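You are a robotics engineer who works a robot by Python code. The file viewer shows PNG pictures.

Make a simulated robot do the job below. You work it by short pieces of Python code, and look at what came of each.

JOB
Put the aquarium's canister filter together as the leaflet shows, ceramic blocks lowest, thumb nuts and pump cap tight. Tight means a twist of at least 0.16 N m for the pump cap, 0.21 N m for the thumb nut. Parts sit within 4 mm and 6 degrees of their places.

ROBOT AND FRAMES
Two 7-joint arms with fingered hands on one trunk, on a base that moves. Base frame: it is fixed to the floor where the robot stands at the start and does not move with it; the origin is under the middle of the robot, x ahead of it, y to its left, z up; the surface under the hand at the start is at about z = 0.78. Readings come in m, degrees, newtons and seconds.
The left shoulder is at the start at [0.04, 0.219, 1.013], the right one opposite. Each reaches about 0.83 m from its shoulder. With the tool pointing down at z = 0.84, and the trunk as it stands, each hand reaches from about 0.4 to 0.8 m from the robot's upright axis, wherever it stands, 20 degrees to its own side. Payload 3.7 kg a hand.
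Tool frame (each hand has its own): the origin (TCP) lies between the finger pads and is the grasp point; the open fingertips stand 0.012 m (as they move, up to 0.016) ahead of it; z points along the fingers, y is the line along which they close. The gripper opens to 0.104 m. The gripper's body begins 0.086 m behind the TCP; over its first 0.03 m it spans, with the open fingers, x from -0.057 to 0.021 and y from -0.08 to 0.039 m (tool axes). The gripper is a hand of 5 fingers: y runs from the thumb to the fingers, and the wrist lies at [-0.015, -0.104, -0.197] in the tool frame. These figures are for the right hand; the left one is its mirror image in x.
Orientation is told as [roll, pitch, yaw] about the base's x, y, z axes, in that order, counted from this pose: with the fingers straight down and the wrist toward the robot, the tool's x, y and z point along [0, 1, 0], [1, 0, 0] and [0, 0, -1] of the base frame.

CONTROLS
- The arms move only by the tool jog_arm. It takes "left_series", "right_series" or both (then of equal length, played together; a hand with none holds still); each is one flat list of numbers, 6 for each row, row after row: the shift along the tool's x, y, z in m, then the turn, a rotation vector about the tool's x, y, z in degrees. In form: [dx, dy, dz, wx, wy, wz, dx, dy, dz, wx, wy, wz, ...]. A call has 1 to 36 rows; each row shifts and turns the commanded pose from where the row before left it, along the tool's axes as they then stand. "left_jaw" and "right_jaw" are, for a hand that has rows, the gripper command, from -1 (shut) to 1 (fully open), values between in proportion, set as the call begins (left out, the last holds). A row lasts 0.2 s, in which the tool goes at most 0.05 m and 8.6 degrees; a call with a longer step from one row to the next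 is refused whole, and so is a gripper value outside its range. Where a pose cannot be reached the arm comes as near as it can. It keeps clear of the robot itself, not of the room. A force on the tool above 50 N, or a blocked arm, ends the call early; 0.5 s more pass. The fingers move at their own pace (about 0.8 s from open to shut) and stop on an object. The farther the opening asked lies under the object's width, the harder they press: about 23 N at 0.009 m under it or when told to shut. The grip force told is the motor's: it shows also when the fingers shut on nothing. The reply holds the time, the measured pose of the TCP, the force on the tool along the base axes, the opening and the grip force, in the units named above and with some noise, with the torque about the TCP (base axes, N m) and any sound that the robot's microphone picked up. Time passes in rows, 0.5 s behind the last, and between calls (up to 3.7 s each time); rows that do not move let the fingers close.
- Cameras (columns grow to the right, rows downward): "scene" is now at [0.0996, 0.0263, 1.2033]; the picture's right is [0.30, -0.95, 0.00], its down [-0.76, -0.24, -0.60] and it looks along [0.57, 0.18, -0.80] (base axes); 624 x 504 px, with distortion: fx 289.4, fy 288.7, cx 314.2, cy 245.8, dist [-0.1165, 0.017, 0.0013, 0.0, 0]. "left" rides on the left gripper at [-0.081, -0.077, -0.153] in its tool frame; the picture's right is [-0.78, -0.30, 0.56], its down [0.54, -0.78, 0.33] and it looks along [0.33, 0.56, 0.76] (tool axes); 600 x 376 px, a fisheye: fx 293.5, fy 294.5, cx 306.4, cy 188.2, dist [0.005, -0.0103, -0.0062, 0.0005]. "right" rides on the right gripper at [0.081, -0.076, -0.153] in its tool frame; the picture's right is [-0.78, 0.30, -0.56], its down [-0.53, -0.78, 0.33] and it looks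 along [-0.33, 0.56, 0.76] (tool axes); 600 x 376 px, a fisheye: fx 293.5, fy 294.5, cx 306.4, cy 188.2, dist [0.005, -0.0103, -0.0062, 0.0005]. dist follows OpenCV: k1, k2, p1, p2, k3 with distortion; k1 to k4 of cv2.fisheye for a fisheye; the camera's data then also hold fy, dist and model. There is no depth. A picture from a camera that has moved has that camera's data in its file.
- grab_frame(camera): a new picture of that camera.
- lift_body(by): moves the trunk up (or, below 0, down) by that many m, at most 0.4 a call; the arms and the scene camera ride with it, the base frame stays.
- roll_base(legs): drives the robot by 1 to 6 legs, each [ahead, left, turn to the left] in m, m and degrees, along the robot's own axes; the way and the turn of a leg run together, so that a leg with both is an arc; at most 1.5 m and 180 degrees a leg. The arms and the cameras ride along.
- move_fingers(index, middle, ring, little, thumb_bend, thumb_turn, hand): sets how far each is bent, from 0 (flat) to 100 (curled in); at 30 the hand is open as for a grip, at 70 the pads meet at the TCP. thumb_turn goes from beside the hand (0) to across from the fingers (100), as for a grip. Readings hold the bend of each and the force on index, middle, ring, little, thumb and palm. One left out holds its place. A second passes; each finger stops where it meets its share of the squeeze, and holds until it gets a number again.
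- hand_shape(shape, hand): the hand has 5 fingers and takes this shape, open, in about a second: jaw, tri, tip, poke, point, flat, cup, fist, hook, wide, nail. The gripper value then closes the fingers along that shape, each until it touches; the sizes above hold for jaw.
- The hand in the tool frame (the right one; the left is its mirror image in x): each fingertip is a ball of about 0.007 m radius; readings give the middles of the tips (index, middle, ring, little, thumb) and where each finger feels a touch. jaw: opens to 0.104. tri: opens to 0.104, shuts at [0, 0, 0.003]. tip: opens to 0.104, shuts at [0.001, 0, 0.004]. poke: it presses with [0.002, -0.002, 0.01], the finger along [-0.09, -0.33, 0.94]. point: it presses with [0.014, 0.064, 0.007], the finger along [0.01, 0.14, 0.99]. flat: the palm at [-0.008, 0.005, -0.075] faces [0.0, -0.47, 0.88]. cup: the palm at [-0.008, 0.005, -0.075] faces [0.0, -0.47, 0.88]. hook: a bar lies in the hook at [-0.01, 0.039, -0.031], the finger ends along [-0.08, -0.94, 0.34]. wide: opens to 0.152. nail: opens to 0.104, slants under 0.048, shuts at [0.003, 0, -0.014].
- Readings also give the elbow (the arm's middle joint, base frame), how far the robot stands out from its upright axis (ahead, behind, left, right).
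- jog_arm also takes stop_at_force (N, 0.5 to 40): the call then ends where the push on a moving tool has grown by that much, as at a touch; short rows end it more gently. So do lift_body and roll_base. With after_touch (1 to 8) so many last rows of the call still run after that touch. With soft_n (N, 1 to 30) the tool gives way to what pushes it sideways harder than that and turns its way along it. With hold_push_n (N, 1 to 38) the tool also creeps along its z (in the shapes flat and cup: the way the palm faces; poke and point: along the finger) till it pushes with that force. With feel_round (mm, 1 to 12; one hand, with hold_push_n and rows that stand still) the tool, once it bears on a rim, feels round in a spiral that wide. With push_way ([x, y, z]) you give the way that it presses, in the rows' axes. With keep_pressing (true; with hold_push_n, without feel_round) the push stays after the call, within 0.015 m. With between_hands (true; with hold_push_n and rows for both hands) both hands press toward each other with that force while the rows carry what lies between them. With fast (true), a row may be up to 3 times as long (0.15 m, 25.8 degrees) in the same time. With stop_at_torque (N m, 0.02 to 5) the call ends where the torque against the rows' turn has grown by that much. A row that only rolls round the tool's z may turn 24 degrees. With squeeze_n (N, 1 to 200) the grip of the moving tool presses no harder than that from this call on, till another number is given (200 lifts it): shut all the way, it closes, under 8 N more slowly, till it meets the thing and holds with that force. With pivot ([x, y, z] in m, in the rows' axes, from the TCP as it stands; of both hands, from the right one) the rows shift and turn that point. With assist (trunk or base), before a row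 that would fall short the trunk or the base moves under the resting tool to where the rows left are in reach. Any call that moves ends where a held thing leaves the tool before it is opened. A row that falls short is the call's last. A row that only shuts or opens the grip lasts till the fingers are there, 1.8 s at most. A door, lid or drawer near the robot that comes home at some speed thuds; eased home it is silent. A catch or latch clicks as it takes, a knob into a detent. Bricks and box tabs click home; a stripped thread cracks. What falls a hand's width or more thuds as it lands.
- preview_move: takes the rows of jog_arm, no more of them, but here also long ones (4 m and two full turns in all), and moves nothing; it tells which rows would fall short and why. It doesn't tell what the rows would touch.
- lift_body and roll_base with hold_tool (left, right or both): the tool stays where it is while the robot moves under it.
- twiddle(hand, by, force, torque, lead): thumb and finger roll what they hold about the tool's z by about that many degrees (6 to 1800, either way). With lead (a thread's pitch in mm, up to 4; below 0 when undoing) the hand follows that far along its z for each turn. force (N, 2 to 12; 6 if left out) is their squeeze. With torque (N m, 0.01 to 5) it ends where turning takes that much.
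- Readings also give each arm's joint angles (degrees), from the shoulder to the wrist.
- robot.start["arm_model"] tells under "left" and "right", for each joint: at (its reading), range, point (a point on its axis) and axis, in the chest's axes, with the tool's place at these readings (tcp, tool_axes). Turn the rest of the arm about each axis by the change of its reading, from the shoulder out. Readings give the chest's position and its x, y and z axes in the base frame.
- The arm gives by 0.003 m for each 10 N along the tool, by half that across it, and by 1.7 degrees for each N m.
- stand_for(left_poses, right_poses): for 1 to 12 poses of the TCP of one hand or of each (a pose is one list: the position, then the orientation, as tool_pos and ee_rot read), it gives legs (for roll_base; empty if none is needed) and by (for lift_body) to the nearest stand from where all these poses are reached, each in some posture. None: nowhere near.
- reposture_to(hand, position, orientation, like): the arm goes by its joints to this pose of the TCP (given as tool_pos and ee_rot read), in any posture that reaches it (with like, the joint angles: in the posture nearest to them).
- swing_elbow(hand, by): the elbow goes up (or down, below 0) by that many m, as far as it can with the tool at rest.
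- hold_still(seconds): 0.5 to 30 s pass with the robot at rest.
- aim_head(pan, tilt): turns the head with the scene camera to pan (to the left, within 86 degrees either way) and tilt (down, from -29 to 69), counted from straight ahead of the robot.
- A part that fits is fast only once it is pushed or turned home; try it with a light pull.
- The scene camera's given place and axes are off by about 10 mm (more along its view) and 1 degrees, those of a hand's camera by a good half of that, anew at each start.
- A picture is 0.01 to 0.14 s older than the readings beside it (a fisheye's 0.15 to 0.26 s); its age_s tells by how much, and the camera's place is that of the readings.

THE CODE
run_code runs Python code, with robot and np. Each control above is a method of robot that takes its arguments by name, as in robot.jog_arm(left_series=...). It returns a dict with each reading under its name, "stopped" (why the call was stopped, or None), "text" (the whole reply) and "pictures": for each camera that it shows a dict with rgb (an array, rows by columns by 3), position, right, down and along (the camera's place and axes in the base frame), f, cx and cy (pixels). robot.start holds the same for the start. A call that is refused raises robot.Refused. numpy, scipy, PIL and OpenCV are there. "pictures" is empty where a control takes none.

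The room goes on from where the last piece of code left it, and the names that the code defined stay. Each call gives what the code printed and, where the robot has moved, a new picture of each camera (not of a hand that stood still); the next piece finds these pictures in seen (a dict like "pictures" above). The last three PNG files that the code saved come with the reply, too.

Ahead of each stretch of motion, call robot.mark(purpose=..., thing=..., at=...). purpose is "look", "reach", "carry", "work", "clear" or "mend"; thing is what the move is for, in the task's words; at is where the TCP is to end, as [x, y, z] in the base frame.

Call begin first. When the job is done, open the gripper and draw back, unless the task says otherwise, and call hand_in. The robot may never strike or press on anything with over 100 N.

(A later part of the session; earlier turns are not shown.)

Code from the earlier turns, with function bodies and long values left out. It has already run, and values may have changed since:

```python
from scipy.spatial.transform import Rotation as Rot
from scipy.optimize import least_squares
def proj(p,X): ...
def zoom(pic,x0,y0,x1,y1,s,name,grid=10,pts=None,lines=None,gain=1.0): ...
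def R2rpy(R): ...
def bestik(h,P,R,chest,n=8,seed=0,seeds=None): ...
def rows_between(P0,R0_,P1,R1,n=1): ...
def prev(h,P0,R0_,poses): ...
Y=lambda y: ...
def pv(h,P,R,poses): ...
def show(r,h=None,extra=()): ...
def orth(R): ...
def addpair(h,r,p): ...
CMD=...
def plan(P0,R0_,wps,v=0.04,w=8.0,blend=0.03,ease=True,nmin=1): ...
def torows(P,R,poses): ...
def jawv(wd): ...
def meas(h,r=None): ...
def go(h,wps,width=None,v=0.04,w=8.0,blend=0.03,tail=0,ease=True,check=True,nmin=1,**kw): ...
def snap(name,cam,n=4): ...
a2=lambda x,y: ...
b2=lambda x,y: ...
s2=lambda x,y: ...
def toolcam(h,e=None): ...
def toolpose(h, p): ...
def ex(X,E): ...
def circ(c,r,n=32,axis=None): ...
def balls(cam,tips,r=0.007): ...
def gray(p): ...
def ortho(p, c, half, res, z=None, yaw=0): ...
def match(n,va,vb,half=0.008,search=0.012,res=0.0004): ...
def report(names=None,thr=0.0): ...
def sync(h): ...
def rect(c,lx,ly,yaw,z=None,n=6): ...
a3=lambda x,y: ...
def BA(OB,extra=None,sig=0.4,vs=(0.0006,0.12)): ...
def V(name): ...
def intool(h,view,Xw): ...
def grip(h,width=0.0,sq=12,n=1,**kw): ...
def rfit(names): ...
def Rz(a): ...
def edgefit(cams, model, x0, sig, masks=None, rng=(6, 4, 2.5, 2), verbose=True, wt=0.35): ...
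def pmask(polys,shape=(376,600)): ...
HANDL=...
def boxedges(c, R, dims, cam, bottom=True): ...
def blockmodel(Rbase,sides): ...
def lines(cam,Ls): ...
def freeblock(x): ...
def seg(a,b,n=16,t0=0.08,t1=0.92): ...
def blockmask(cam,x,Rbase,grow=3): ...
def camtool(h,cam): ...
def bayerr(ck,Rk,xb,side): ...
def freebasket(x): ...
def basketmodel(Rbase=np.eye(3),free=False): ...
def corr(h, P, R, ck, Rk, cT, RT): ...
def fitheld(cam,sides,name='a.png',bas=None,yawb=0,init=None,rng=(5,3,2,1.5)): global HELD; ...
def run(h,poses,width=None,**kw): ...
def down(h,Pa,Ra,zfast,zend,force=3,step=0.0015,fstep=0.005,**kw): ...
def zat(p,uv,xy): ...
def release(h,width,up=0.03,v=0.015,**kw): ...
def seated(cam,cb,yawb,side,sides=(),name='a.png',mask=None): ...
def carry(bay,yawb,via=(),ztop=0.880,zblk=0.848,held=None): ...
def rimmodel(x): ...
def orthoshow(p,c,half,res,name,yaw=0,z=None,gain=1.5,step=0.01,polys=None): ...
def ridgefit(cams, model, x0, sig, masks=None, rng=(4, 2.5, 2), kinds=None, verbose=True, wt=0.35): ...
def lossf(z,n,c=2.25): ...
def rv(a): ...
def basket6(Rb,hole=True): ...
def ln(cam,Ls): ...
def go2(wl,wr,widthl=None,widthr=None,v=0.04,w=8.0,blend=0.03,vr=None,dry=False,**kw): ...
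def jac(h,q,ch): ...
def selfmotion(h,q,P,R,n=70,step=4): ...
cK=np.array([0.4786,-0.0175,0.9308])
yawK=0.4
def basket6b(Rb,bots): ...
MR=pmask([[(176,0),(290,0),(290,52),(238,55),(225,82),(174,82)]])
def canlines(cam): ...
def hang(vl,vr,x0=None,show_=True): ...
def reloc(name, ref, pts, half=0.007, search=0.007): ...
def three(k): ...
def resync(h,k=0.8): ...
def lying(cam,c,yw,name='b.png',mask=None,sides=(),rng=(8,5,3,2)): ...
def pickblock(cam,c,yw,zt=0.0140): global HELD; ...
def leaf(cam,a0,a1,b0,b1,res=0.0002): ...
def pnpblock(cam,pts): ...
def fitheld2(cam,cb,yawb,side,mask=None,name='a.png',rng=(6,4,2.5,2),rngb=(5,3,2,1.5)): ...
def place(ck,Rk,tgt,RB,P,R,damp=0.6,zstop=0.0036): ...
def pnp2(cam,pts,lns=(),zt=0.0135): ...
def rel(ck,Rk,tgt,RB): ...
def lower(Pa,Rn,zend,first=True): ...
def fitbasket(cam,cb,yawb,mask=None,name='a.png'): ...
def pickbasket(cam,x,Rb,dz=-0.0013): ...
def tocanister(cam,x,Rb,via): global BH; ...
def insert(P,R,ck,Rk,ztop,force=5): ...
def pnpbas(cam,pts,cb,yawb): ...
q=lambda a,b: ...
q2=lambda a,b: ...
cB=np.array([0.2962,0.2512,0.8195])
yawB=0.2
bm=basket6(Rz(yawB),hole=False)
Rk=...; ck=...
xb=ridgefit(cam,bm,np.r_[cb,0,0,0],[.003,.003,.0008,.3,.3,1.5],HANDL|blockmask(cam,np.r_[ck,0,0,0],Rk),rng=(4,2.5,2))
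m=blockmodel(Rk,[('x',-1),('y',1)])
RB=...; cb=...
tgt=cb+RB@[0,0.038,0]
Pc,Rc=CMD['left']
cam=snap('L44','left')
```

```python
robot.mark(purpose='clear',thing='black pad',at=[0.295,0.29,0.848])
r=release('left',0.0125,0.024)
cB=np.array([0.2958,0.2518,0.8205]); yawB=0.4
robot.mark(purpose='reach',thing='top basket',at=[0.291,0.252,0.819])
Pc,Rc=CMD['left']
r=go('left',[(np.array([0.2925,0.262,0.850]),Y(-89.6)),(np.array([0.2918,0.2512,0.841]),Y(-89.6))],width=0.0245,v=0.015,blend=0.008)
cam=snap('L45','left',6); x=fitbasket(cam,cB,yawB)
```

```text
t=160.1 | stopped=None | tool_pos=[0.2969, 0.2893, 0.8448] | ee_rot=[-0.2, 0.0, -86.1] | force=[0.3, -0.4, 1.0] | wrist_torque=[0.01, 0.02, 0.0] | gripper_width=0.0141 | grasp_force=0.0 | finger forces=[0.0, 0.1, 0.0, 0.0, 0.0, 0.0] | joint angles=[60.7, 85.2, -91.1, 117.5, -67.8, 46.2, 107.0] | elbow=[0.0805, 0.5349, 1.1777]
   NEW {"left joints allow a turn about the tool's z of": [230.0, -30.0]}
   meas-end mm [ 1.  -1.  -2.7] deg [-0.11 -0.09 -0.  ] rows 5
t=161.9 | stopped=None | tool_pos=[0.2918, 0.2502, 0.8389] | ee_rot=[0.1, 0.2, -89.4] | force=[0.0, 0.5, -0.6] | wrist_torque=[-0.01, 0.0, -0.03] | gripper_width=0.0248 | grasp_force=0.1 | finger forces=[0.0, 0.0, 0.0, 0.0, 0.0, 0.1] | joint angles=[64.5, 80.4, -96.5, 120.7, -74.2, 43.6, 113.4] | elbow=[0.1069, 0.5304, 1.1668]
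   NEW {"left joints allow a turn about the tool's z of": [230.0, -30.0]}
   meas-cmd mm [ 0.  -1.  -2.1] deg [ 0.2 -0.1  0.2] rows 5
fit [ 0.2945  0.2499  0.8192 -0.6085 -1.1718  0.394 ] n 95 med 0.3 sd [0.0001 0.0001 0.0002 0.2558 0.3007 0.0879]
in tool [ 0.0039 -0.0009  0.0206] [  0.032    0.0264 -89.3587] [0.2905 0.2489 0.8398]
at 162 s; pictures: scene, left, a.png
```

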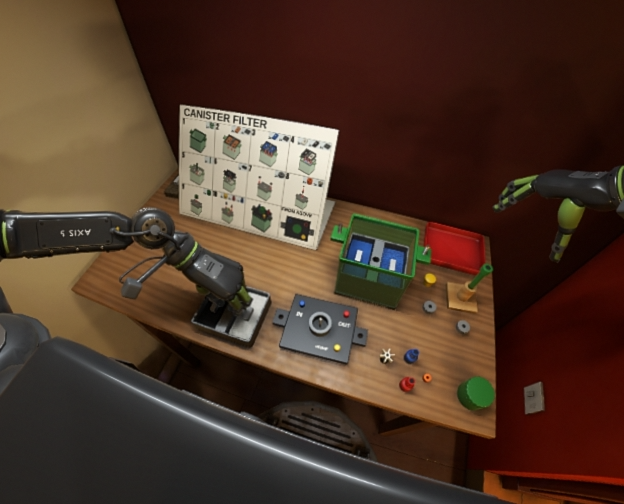

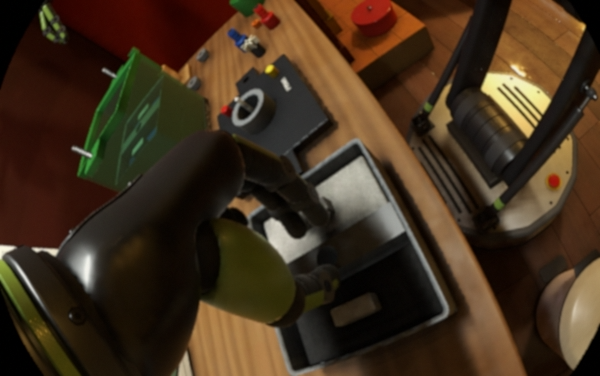

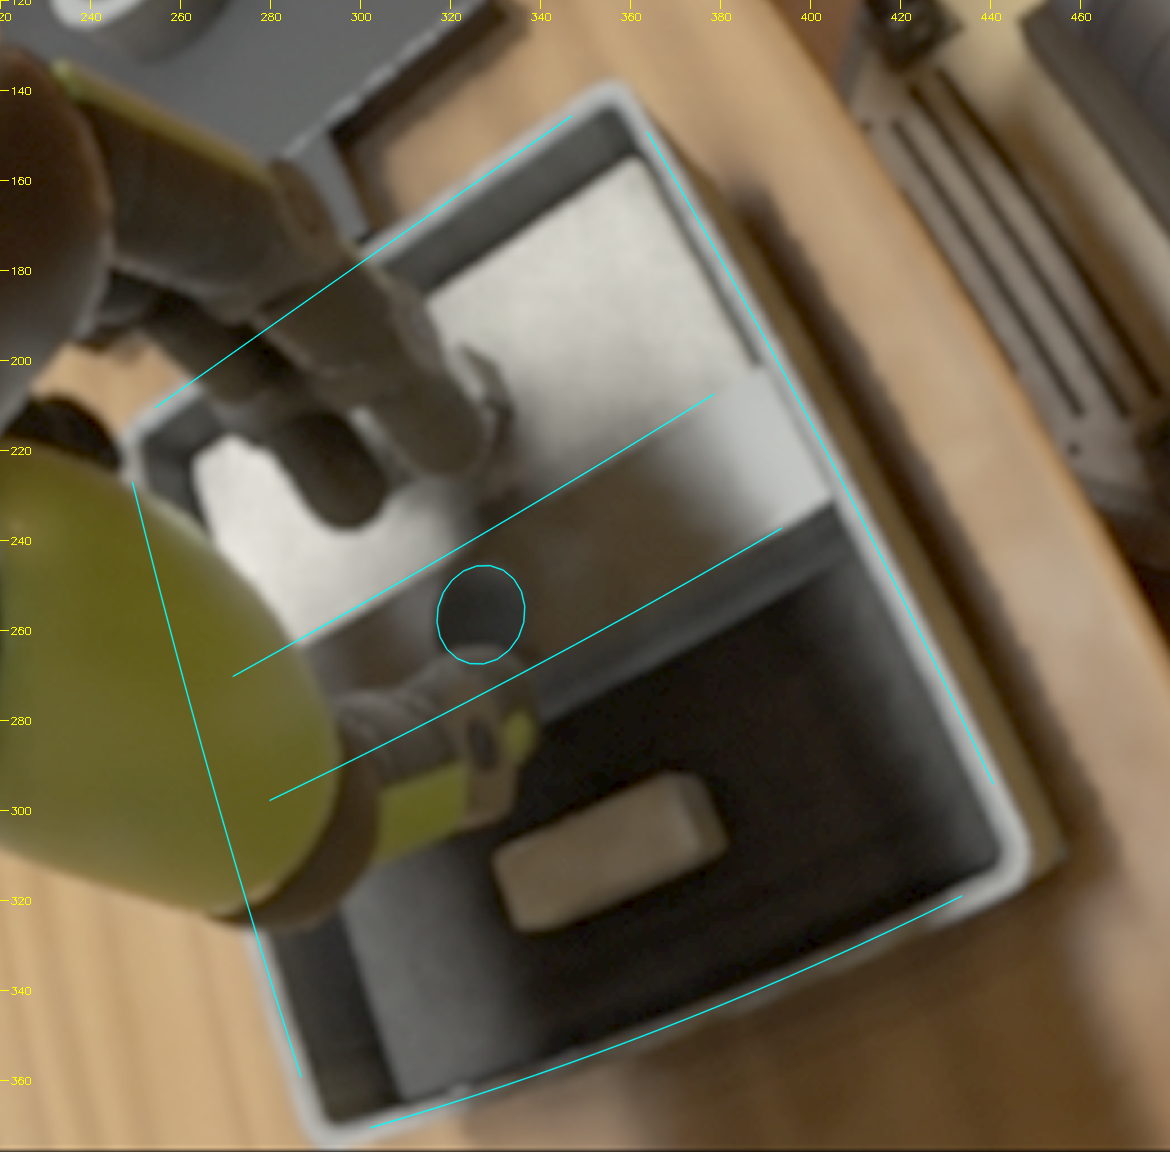

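```python
r=pickbasket(cam,x,Rz(yawB))
if r['left_force'][2]>3 or max(r['left_finger forces'])>1: print('touch!')
else: r=grip('left',0,23,n=2)
cam=snap('L46','left',4); zoom(cam,220,120,480,376,4,'a.png',20,gain=1.8)
```

```text
t=163.3 | stopped=None | tool_pos=[0.2887, 0.2516, 0.8187] | ee_rot=[0.1, -0.4, -89.5] | force=[-0.3, 0.8, 2.3] | wrist_torque=[-0.07, 0.0, 0.0] | gripper_width=0.0248 | grasp_force=0.1 | finger forces=[0.0, 2.3, 0.0, 0.0, 0.0, 0.1] | joint angles=[61.7, 79.0, -97.6, 118.1, -73.4, 40.6, 109.9] | elbow=[0.111, 0.5282, 1.1573]
   NEW {'left_touch': [None, [0.0089, 0.0333, 0.0024], None, None, None], "left joints allow a turn about the tool's z of": [240.0, -20.0]}
   meas-cmd mm [-2.  -0.5 -0.4] deg [-0.19  0.22 -0.05] rows 5
touch!
at 163 s; pictures: scene, left, a.png
```

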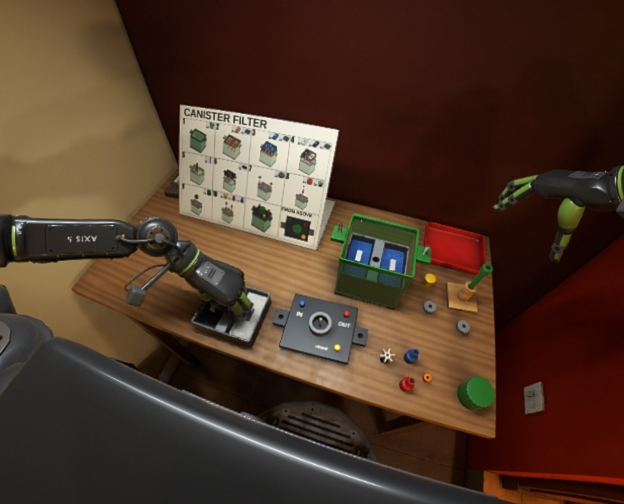

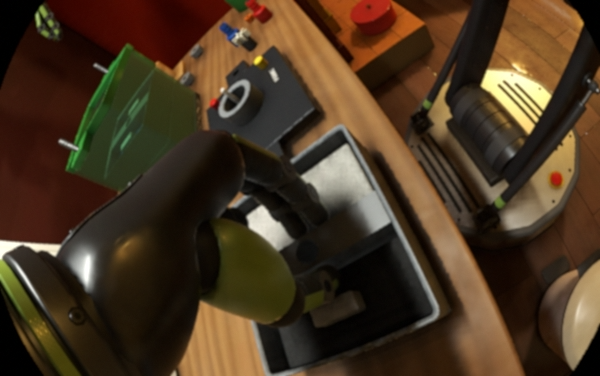

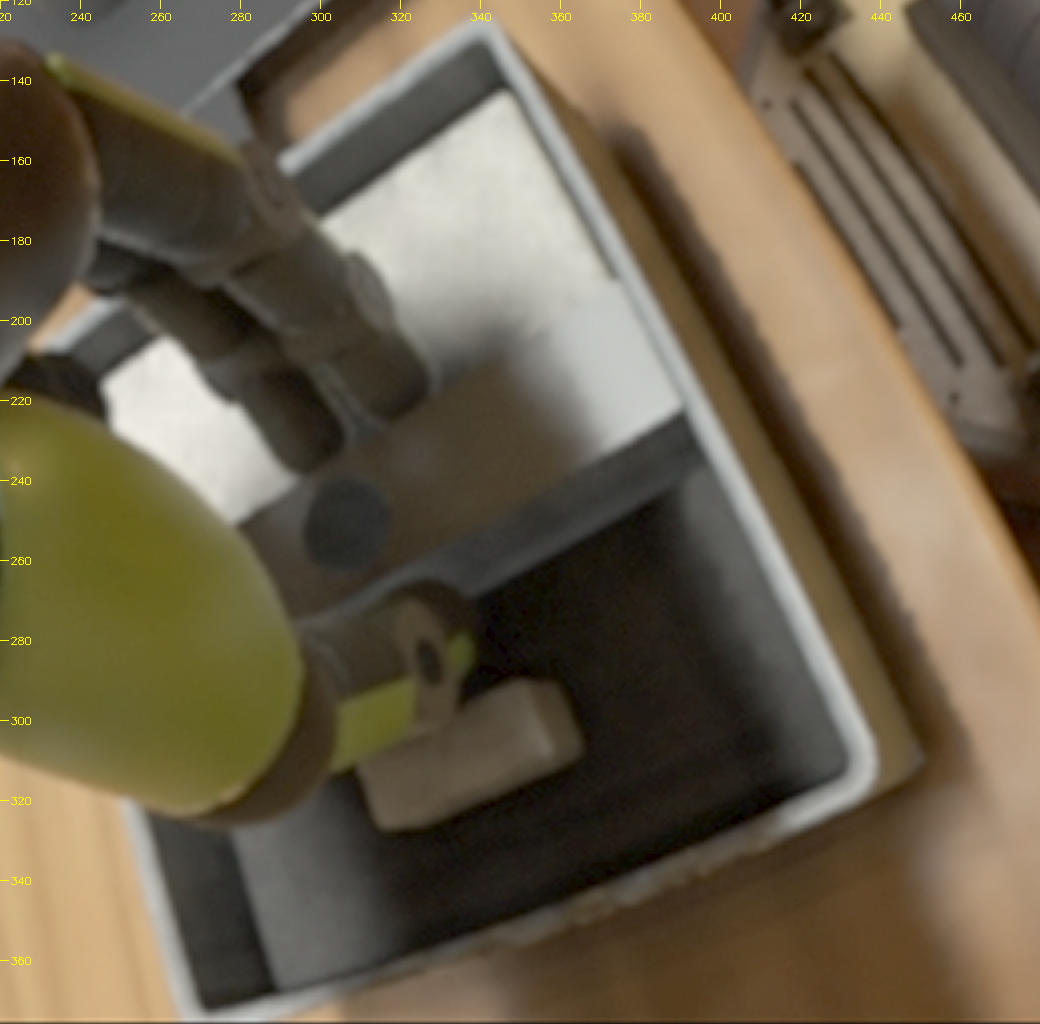

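```python
Pc,Rc=CMD['left']; CMD['left']=(Pc,Rc)
r=grip('left',0,23,n=2)
cam=snap('L47','left',4)
if r['left_grasp_force']>15 and 0.013<r['left_gripper_width']<0.02:
    THING='top basket'; ZEND=0.915
    r=tocanister(cam,x,Rz(yawB),[[0.42,0.17,1.02]])
    if r is not None:
        three(48); ck,Rk,P,R=hang('L48','R48',show_=True)
```

```text
t=164.8 | stopped=None | tool_pos=[0.2888, 0.2514, 0.8182] | ee_rot=[0.2, -0.4, -89.3] | force=[0.1, -0.2, 0.8] | wrist_torque=[-0.08, 0.0, 0.05] | gripper_width=0.0162 | grasp_force=23.3 | finger forces=[11.8, 11.4, 0.1, 0.1, 21.7, 0.0] | joint angles=[61.7, 78.9, -97.6, 118.1, -73.4, 40.5, 109.9] | elbow=[0.111, 0.5282, 1.1573] | fingertips=[[-0.0092, 0.0144, 0.0042], [0.0081, 0.0152, 0.0022], [0.0245, -0.0068, -0.0627], [0.0351, -0.0071, -0.0677], [-0.0005, -0.016, 0.0018]]
   NEW {'left_mean force': [0.47, 0.18, 1.76], 'left_touch': [[-0.009, 0.0108, 0.0046], [0.0078, 0.0111, 0.0036], None, None, [-0.0004, -0.0109, 0.0028]], 'right_mean force': [0.14, -0.13, -0.14], "left joints allow a turn about the tool's z of": [240.0, -20.0]}
fit [ 0.2966  0.2497  0.8192 -0.8356 -1.7374  0.4767] n 59 med 0.15 sd [0.0001 0.0001 0.0002 0.2281 0.2565 0.078 ]
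BH [ 0.0055  0.0012 -0.0009] [-0.3918  1.481  -0.1436]
t=169.8 | stopped=None | tool_pos=[0.4725, -0.0174, 0.9759] | ee_rot=[0.9, -0.5, -90.0] | force=[-0.4, 0.3, -1.7] | wrist_torque=[0.0, 0.01, 0.01] | gripper_width=0.0162 | grasp_force=23.4 | finger forces=[11.6, 9.6, 0.1, 0.0, 21.3, 0.0] | joint angles=[85.4, 26.4, -87.2, 89.8, -76.1, 57.3, 147.8] | elbow=[0.3323, 0.3416, 1.1711]
   NEW {'left_touch': [[-0.0083, 0.0116, 0.0041], [0.007, 0.0111, 0.0023], None, None, [-0.0001, -0.011, 0.0031]], "left joints allow a turn about the tool's z of": [320.0, -10.0]}
   meas-cmd mm [-0.1 -0.6 -1. ] deg [-0.2  -0.2  -0.25] rows 19
reloc L48 15 [-0.3 -0.6 -0.7] [-0.04  0.21  0.15] rms 0.12
reloc R48 17 [-1.2  0.1  0.5] [-0.06 -0.12  0.08] rms 0.07
reloc S48 11 [-0.1 -0.1  0.1] [-0.    0.04 -0.02] rms 0.09
fit [ 0.4777 -0.0171  0.978   1.5492  1.2993  2.1572] n 58 med 0.25 sd [0.0001 0.0001 0.0002 0.2192 0.2524 0.0892]
fit [ 0.4778 -0.0171  0.9779  0.8395  0.8473  2.0729] n 143 med 0.38 sd [0.0001 0.0001 0.0001 0.1363 0.1611 0.0818]
left top [-0.9  0.4 47.2] bottom [-0.2  1.   7.2] rot [ 0.84 -0.96  1.75] in tool [ 0.0052 -0.001  -0.0036]
both top [-0.8  0.4 47.1] bottom [0.2 0.5 7.1] rot [ 0.13 -1.41  1.67] in tool [ 0.0053 -0.001  -0.0036]
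at 170 s; pictures: scene, left, a.png, b.png
```

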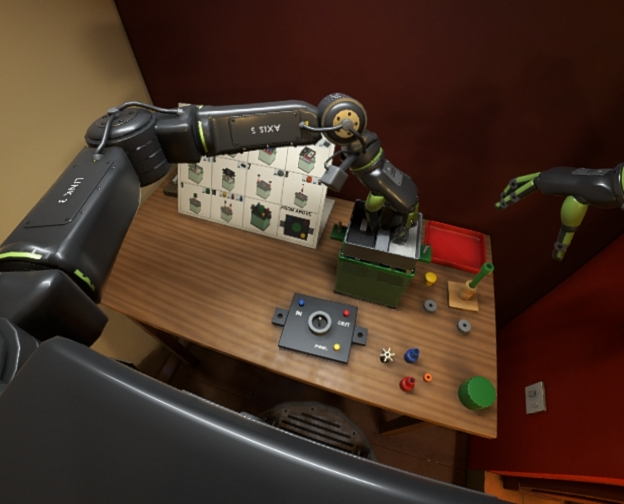

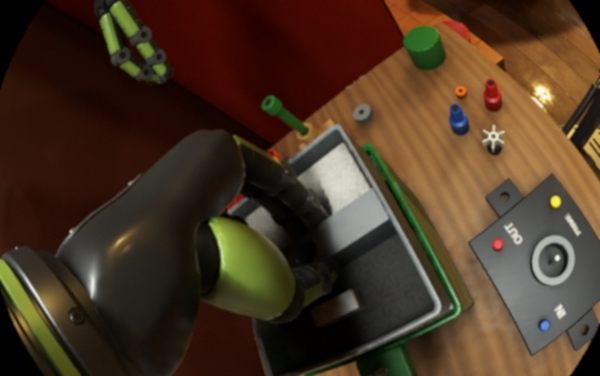

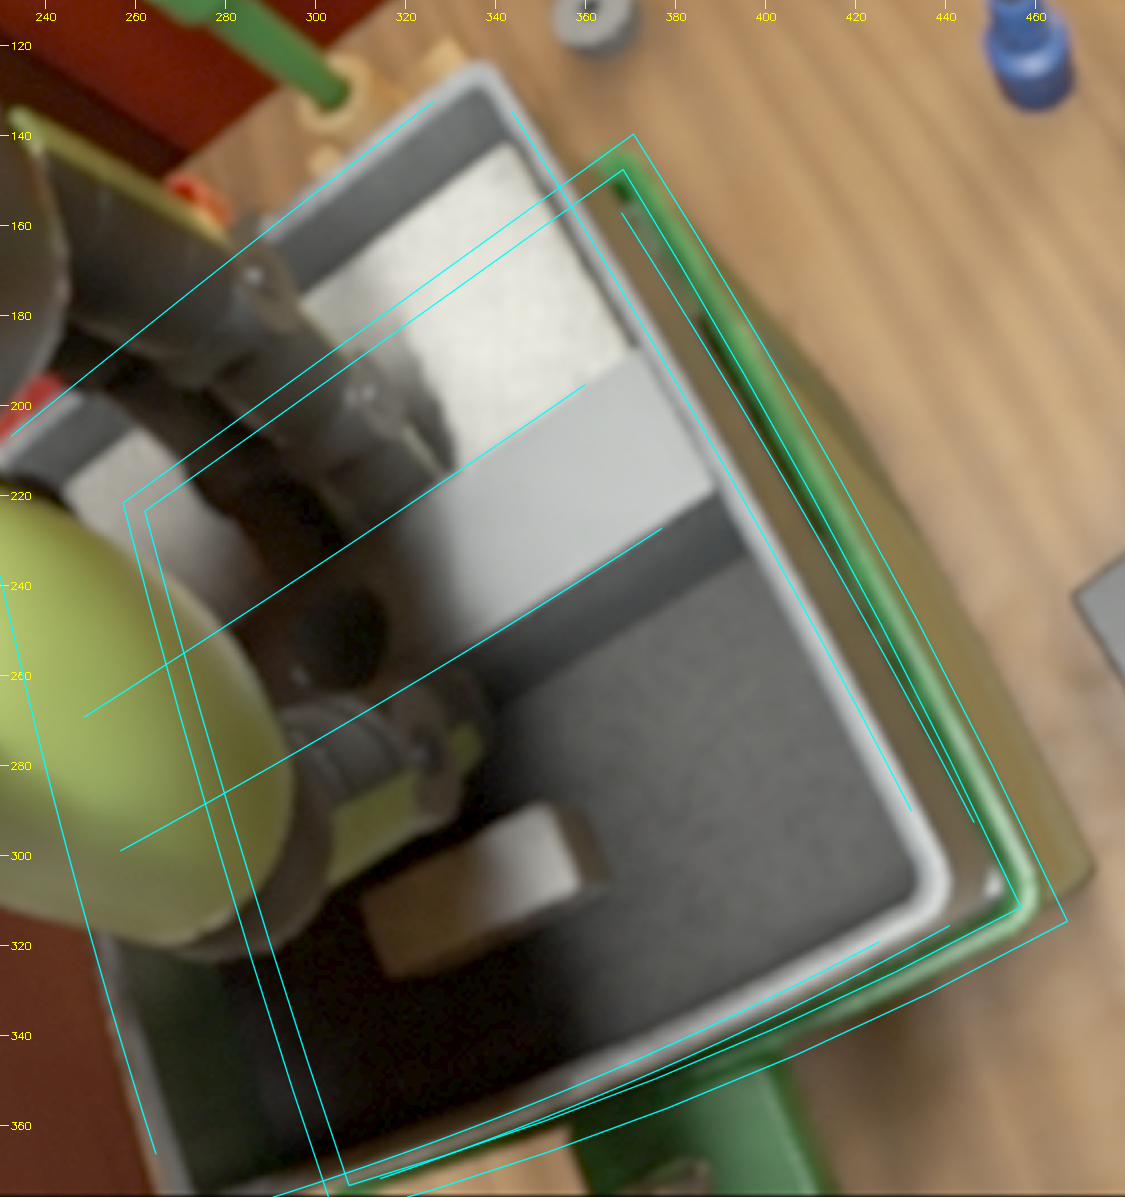

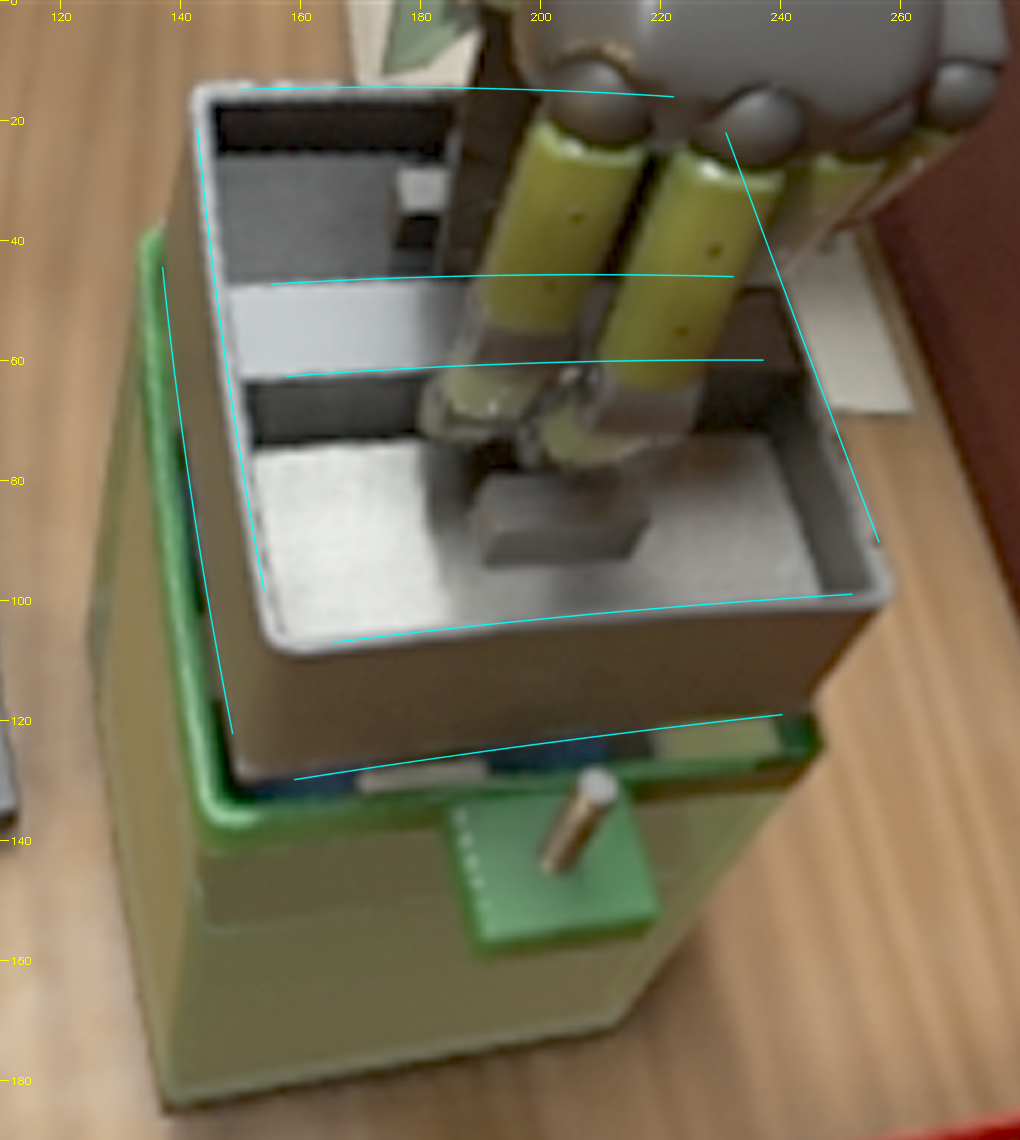

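```python
Lc,Rc_=V('L48'),V('R48'); P,R=camtool('left',Lc)
obs=[(Lc,(-.0565,-.0665,0),(336.9,124.8)),(Lc,(-.0565,.0665,0),(440.0,312.0)),(Rc_,(-.0565,.0665,0),(143.2,14.8)),(Rc_,(-.0565,-.0665,0),(156.3,108.2)),(Rc_,(.0565,-.0665,0),(258.3,99.3)),(Lc,(-.055,-.0112,0),(371.8,187.0)),(Lc,(-.055,.0112,0),(389.0,218.7))]
f=lambda x:np.r_[x[3:]/5,np.concatenate([(proj(c,x[:3]+rv(x[3:])@np.array(p))-u)/.5 for c,p,u in obs])]
s=least_squares(f,np.r_[ck,0,0,2],x_scale=[.001]*3+[1]*3); print(s.x,(s.fun[3:]*.5).round(1))
m2=basket6b(np.eye(3),[[],[('y',-1)]]); x2=ridgefit([Lc,Rc_],m2,s.x,[.001,.001,.001,1,1,1],[HANDL,MR],rng=(2,1.5))
for x_ in(s.x,x2):
    Rk=rv(x_[3:6]); print('top',((x_[:3]-cK)*1000).round(1),'bottom',((x_[:3]+Rk@[0,0,-.04]-cK)*1000).round(1),'rot',Rot.from_matrix(Rk@Rz(yawK).T).as_rotvec(degrees=True).round(2))
mm=basket6b(np.eye(3),[[('x',-1),('y',1)],[('x',-1),('y',-1)]])
zoom(Lc,230,110,480,376,4.5,'a.png',20,gain=1.7,lines=ln(Lc,mm(x2,0)))
zoom(Rc_,110,0,280,190,6,'b.png',20,gain=1.8,lines=ln(Rc_,mm(x2,1))+canlines(Rc_))
```

```text
[ 0.4785 -0.0172  0.9775  0.6529 -0.4415  1.7028] [ 0.1 -0.2  0.3 -0.6  0.1 -0.5 -0.3 -0.2  0.8  0.6 -0.4  0.4  0.2  0.5]
fit [ 0.4778 -0.0171  0.9779  0.1431 -1.3799  2.0744] n 143 med 0.38 sd [0.0001 0.0001 0.0001 0.1367 0.1603 0.0806]
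top [-0.1  0.3 46.7] bottom [0.2 0.7 6.7] rot [ 0.65 -0.44  1.3 ]
top [-0.8  0.4 47.1] bottom [0.2 0.5 7.1] rot [ 0.15 -1.38  1.67]
at 170 s; pictures: a.png, b.png
```

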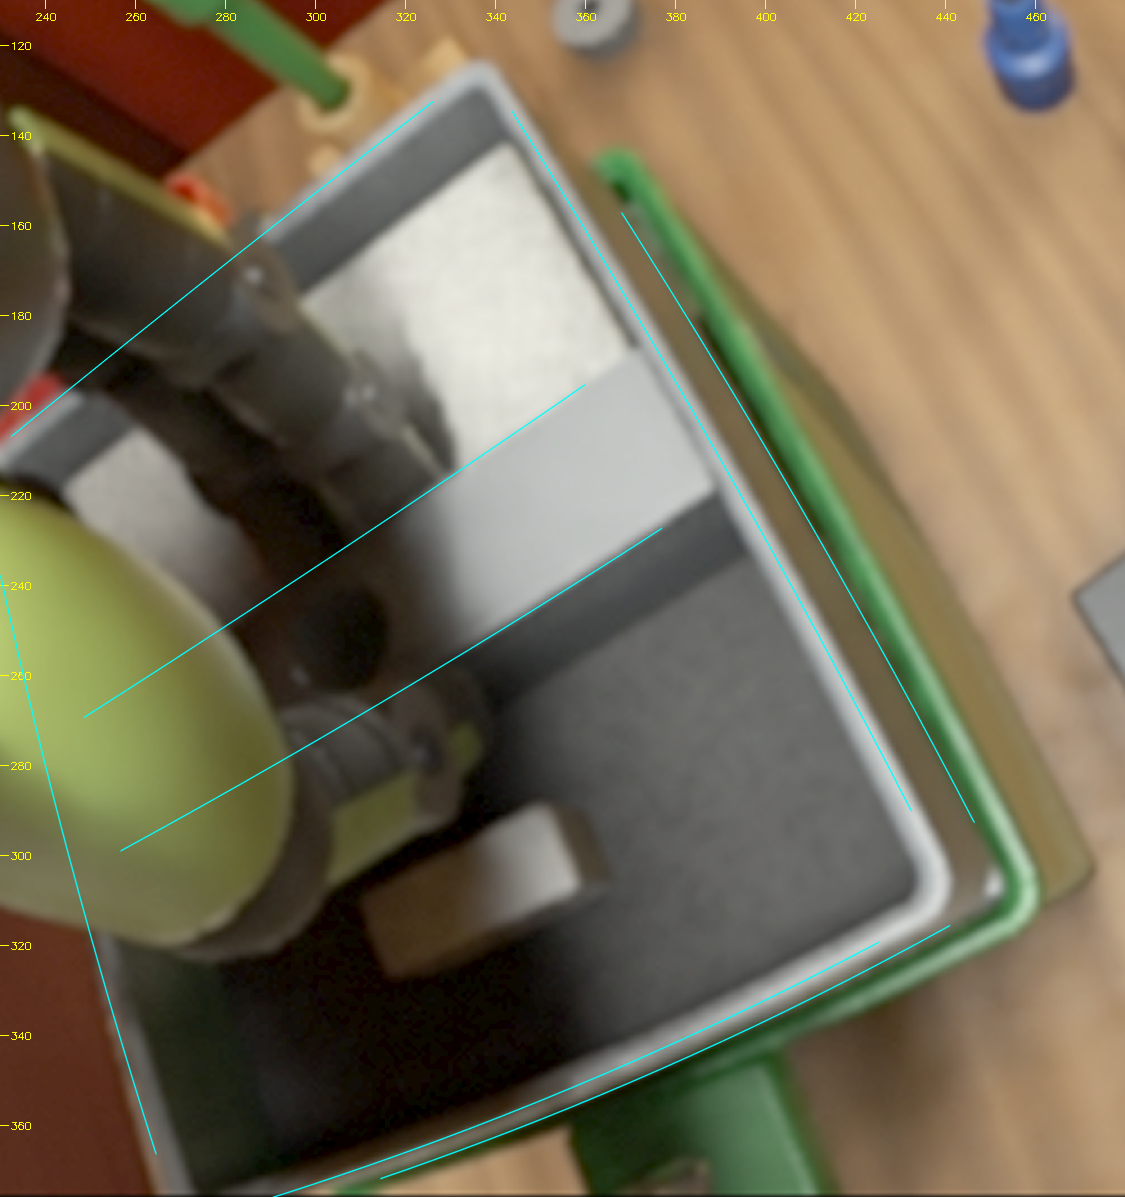

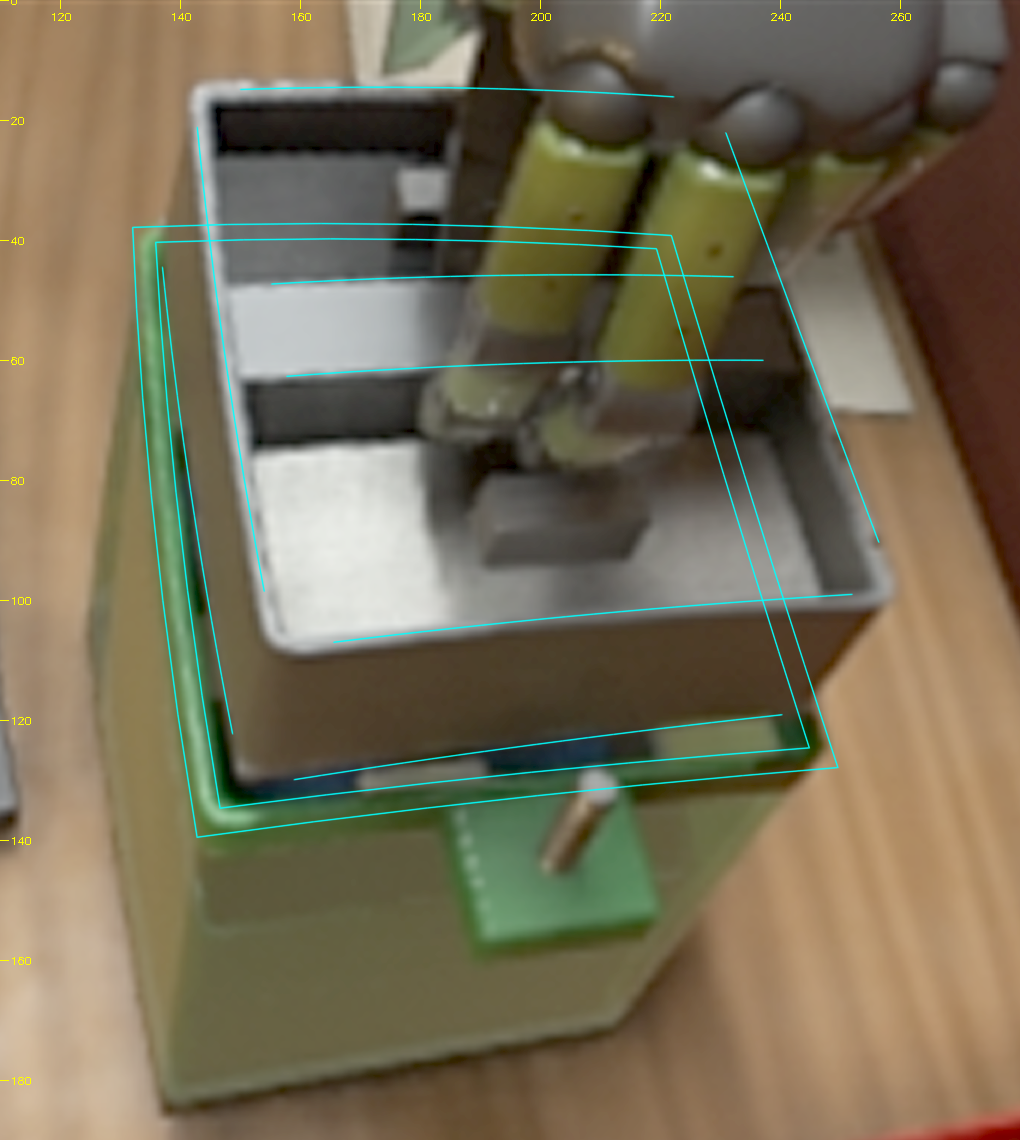

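```python
xa=(s.x+x2)/2; ck=xa[:3]; Rk=rv(xa[3:6])
r=insert(P,R,ck,Rk,0.915)
cam=snap('L49','left',4); zoom(cam,220,90,480,376,4,'a.png',20,gain=1.8)
Rr=snap('R49','right',4); zoom(Rr,110,0,280,190,6,'b.png',20,gain=1.8)
```

```text
t=171.9 | stopped=stopped in row 8 (left hand): the force on the tool changed by as much as was asked; the commanded pose now lies on the row's line, as far along as the tool got | tool_pos=[0.4713, -0.0163, 0.9688] | ee_rot=[-0.5, -0.7, -91.2] | force=[-0.1, -0.6, -0.5] | wrist_torque=[0.0, 0.01, 0.07] | gripper_width=0.0153 | grasp_force=23.2 | finger forces=[11.3, 10.0, 0.0, 0.0, 21.2, 0.0] | joint angles=[84.2, 26.1, -86.8, 88.2, -74.3, 58.3, 144.9] | elbow=[0.3305, 0.3387, 1.1678]
   NEW {'left_touch': [[-0.0104, 0.0108, 0.0036], [0.0086, 0.0112, 0.0031], None, None, [-0.0002, -0.0111, 0.0025]], "left joints allow a turn about the tool's z of": [320.0, -10.0], 'stopped in row 8 (left hand)': "the force on the tool changed by as much as was asked; the commanded pose now lies on the row's line, as far along as the tool got"}
   meas-end mm [-1.4  0.9 60. ] deg [0.02 0.29 0.02] rows 23
at 172 s; pictures: scene, left, a.png, b.png
```

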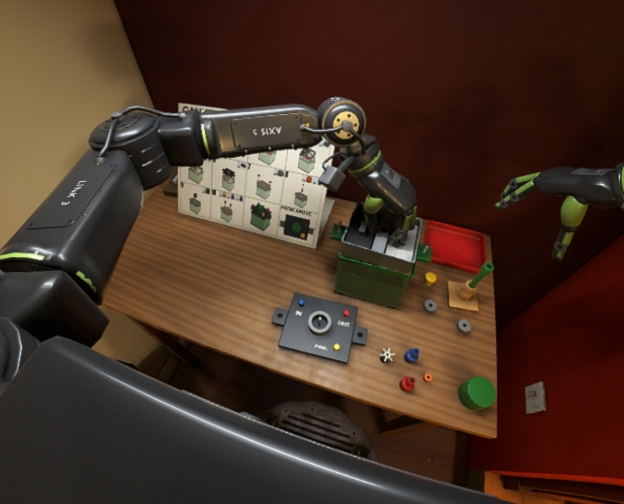

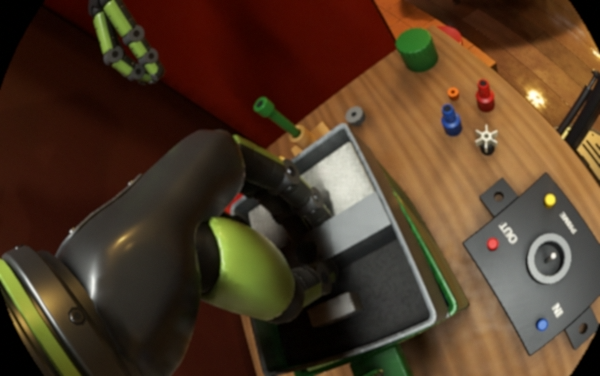

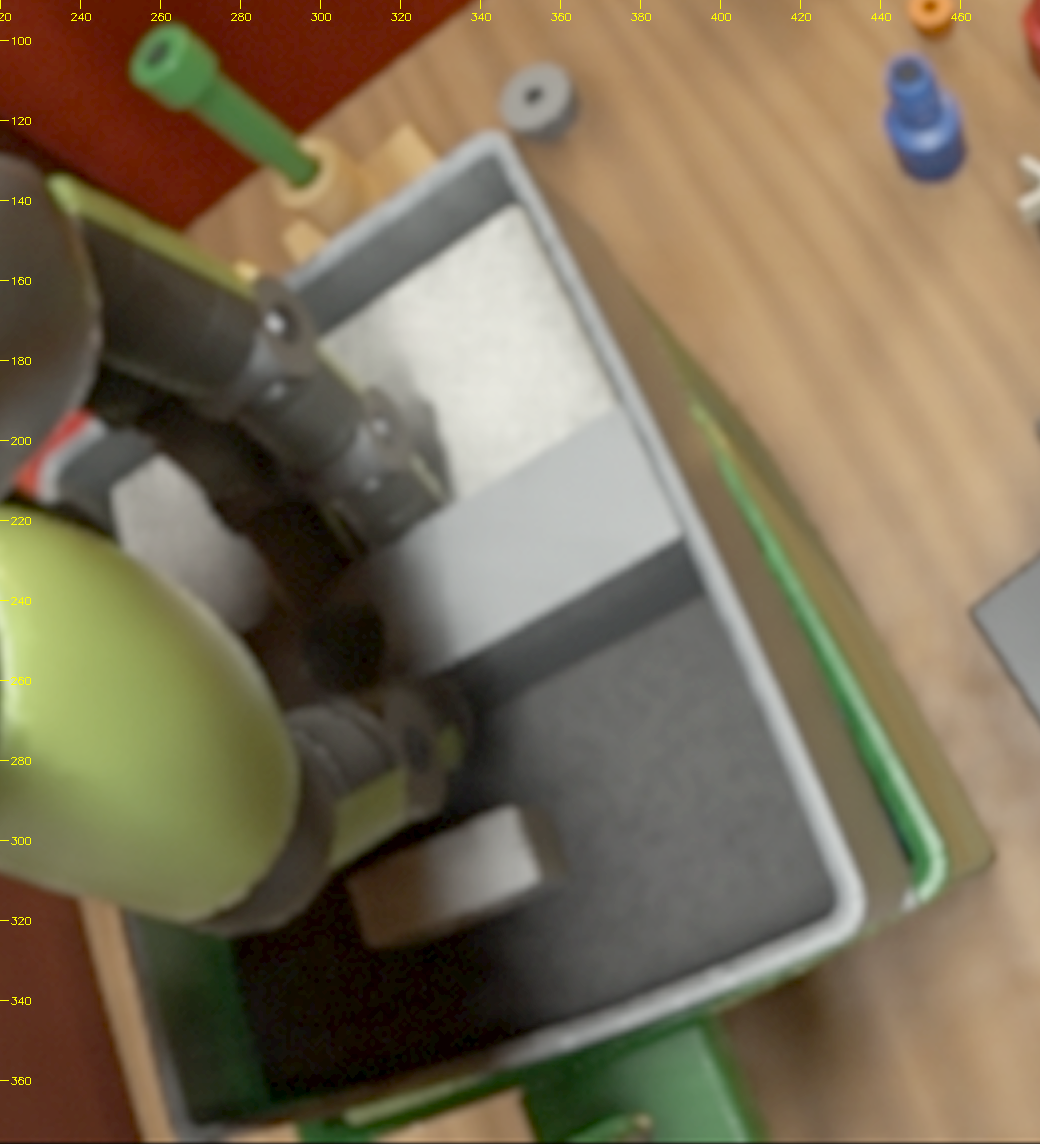

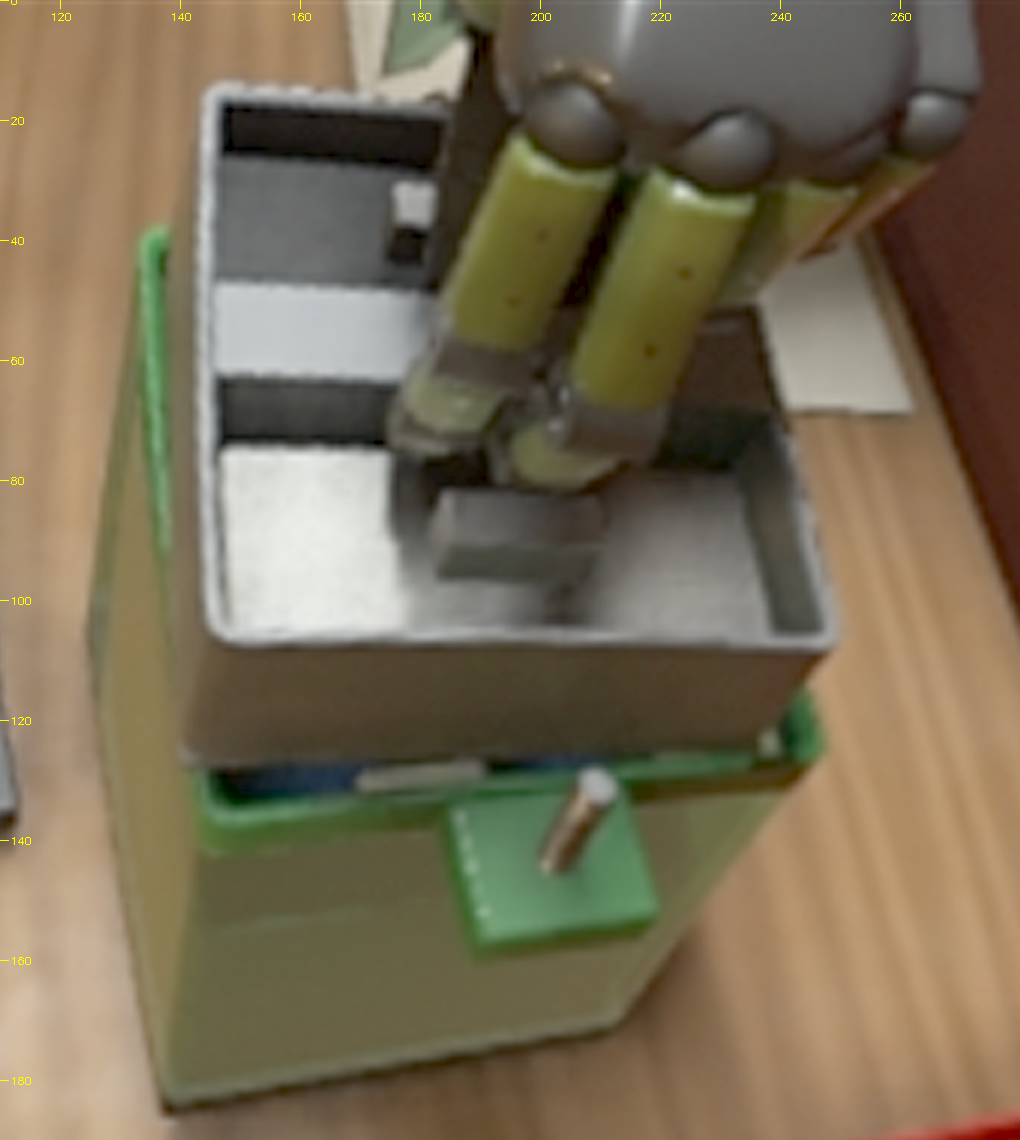

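```python
three(49)
Lc,Rc_=V('L49'),V('R49'); P,R=camtool('left',Lc)
def fitcorners(obs,x0):
    f=lambda x:np.r_[x[3:]/15,np.concatenate([(proj(c,x[:3]+rv(x[3:])@np.array(p))-u)/.5 for c,p,u in obs])]
    s=least_squares(f,x0,x_scale=[.001]*3+[1]*3); print(s.x,(s.fun[3:]*.5).round(1)); return s.x
obs=[(Lc,(-.0565,-.0665,0),(343.5,124.0)),(Lc,(-.0565,.0665,0),(434.5,319.0)),(Rc_,(-.0565,.0665,0),(144.8,14.8)),(Rc_,(-.0565,-.0665,0),(145.8,106.3)),(Rc_,(.0565,-.0665,0),(249,106.8)),(Lc,(-.055,-.0112,0),(375.5,191.5)),(Lc,(-.055,.0112,0),(391.0,224))]
xa=fitcorners(obs,np.r_[ck,0,0,2])
x2=ridgefit([Lc,Rc_],m2,xa,[.001,.001,.001,1,1,1],[HANDL,MR],rng=(2,1.5))
for x_ in(xa,x2):
    Rk=rv(x_[3:6]); print('top',((x_[:3]-cK)*1000).round(1),'bottom',((x_[:3]+Rk@[0,0,-.04]-cK)*1000).round(1),'rot',Rot.from_matrix(Rk@Rz(yawK).T).as_rotvec(degrees=True).round(2),'in tool',R.T@(x_[:3]-P))
    for sx in(-1,1):
        for sy in(-1,1): print('  ',sx,sy,(Rz(yawK).T@(x_[:3]+Rk@[sx*.058,sy*.068,-.04]-cK)*1000).round(1))
print(P,R2rpy(R))
zoom(Lc,230,110,480,376,4.5,'a.png',20,gain=1.7,lines=ln(Lc,mm(x2,0)))
zoom(Rc_,110,0,280,190,6,'b.png',20,gain=1.8,lines=ln(Rc_,mm(x2,1)))
zoom(V('S49'),325,200,445,315,9,'c.png',10,gain=1.7)
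```

```text
reloc L49 15 [ 0.3 -0.4 -0.7] [-0.07  0.2   0.22] rms 0.12
reloc R49 18 [-1.3  0.1  0.6] [-0.03 -0.07  0.08] rms 0.16
reloc S49 11 [-0.1 -0.1  0.1] [-0.01  0.04 -0.06] rms 0.1
[ 0.4764 -0.0167  0.97    0.5391  1.6988 -3.1551] [ 0.5 -0.2  1.3  1.4  0.5  0.2  1.   0.7  1.3  1.1 -0.3 -1.1  0.   0.1]
fit [ 0.476  -0.0165  0.9717  0.4379  0.0069 -3.2256] n 146 med 0.25 sd [0.0001 0.0001 0.0001 0.1213 0.1199 0.075 ]
top [-2.2  0.8 39.2] bottom [-3.3  1.2 -0.8] rot [ 0.53  1.7  -3.56] in tool [ 0.0056 -0.0003 -0.0022]
   -1 -1 [-65.4 -63.    0.4]
   -1 1 [-57.   72.7   1.6]
   1 -1 [ 50.3 -70.2  -3.1]
   1 1 [58.8 65.5 -1.9]
top [-2.6  1.  40.9] bottom [-2.6  1.3  0.9] rot [ 0.44  0.01 -3.63] in tool [ 0.0051 -0.0004 -0.0039]
   -1 -1 [-64.8 -62.9   0.4]
   -1 1 [-56.2  72.8   1.5]
   1 -1 [ 51.  -70.2   0.4]
   1 1 [59.6 65.5  1.4]
[ 0.4708 -0.0169  0.9679] [ -0.5938  -0.6113 -91.4719]
at 172 s; pictures: a.png, b.png, c.png
```

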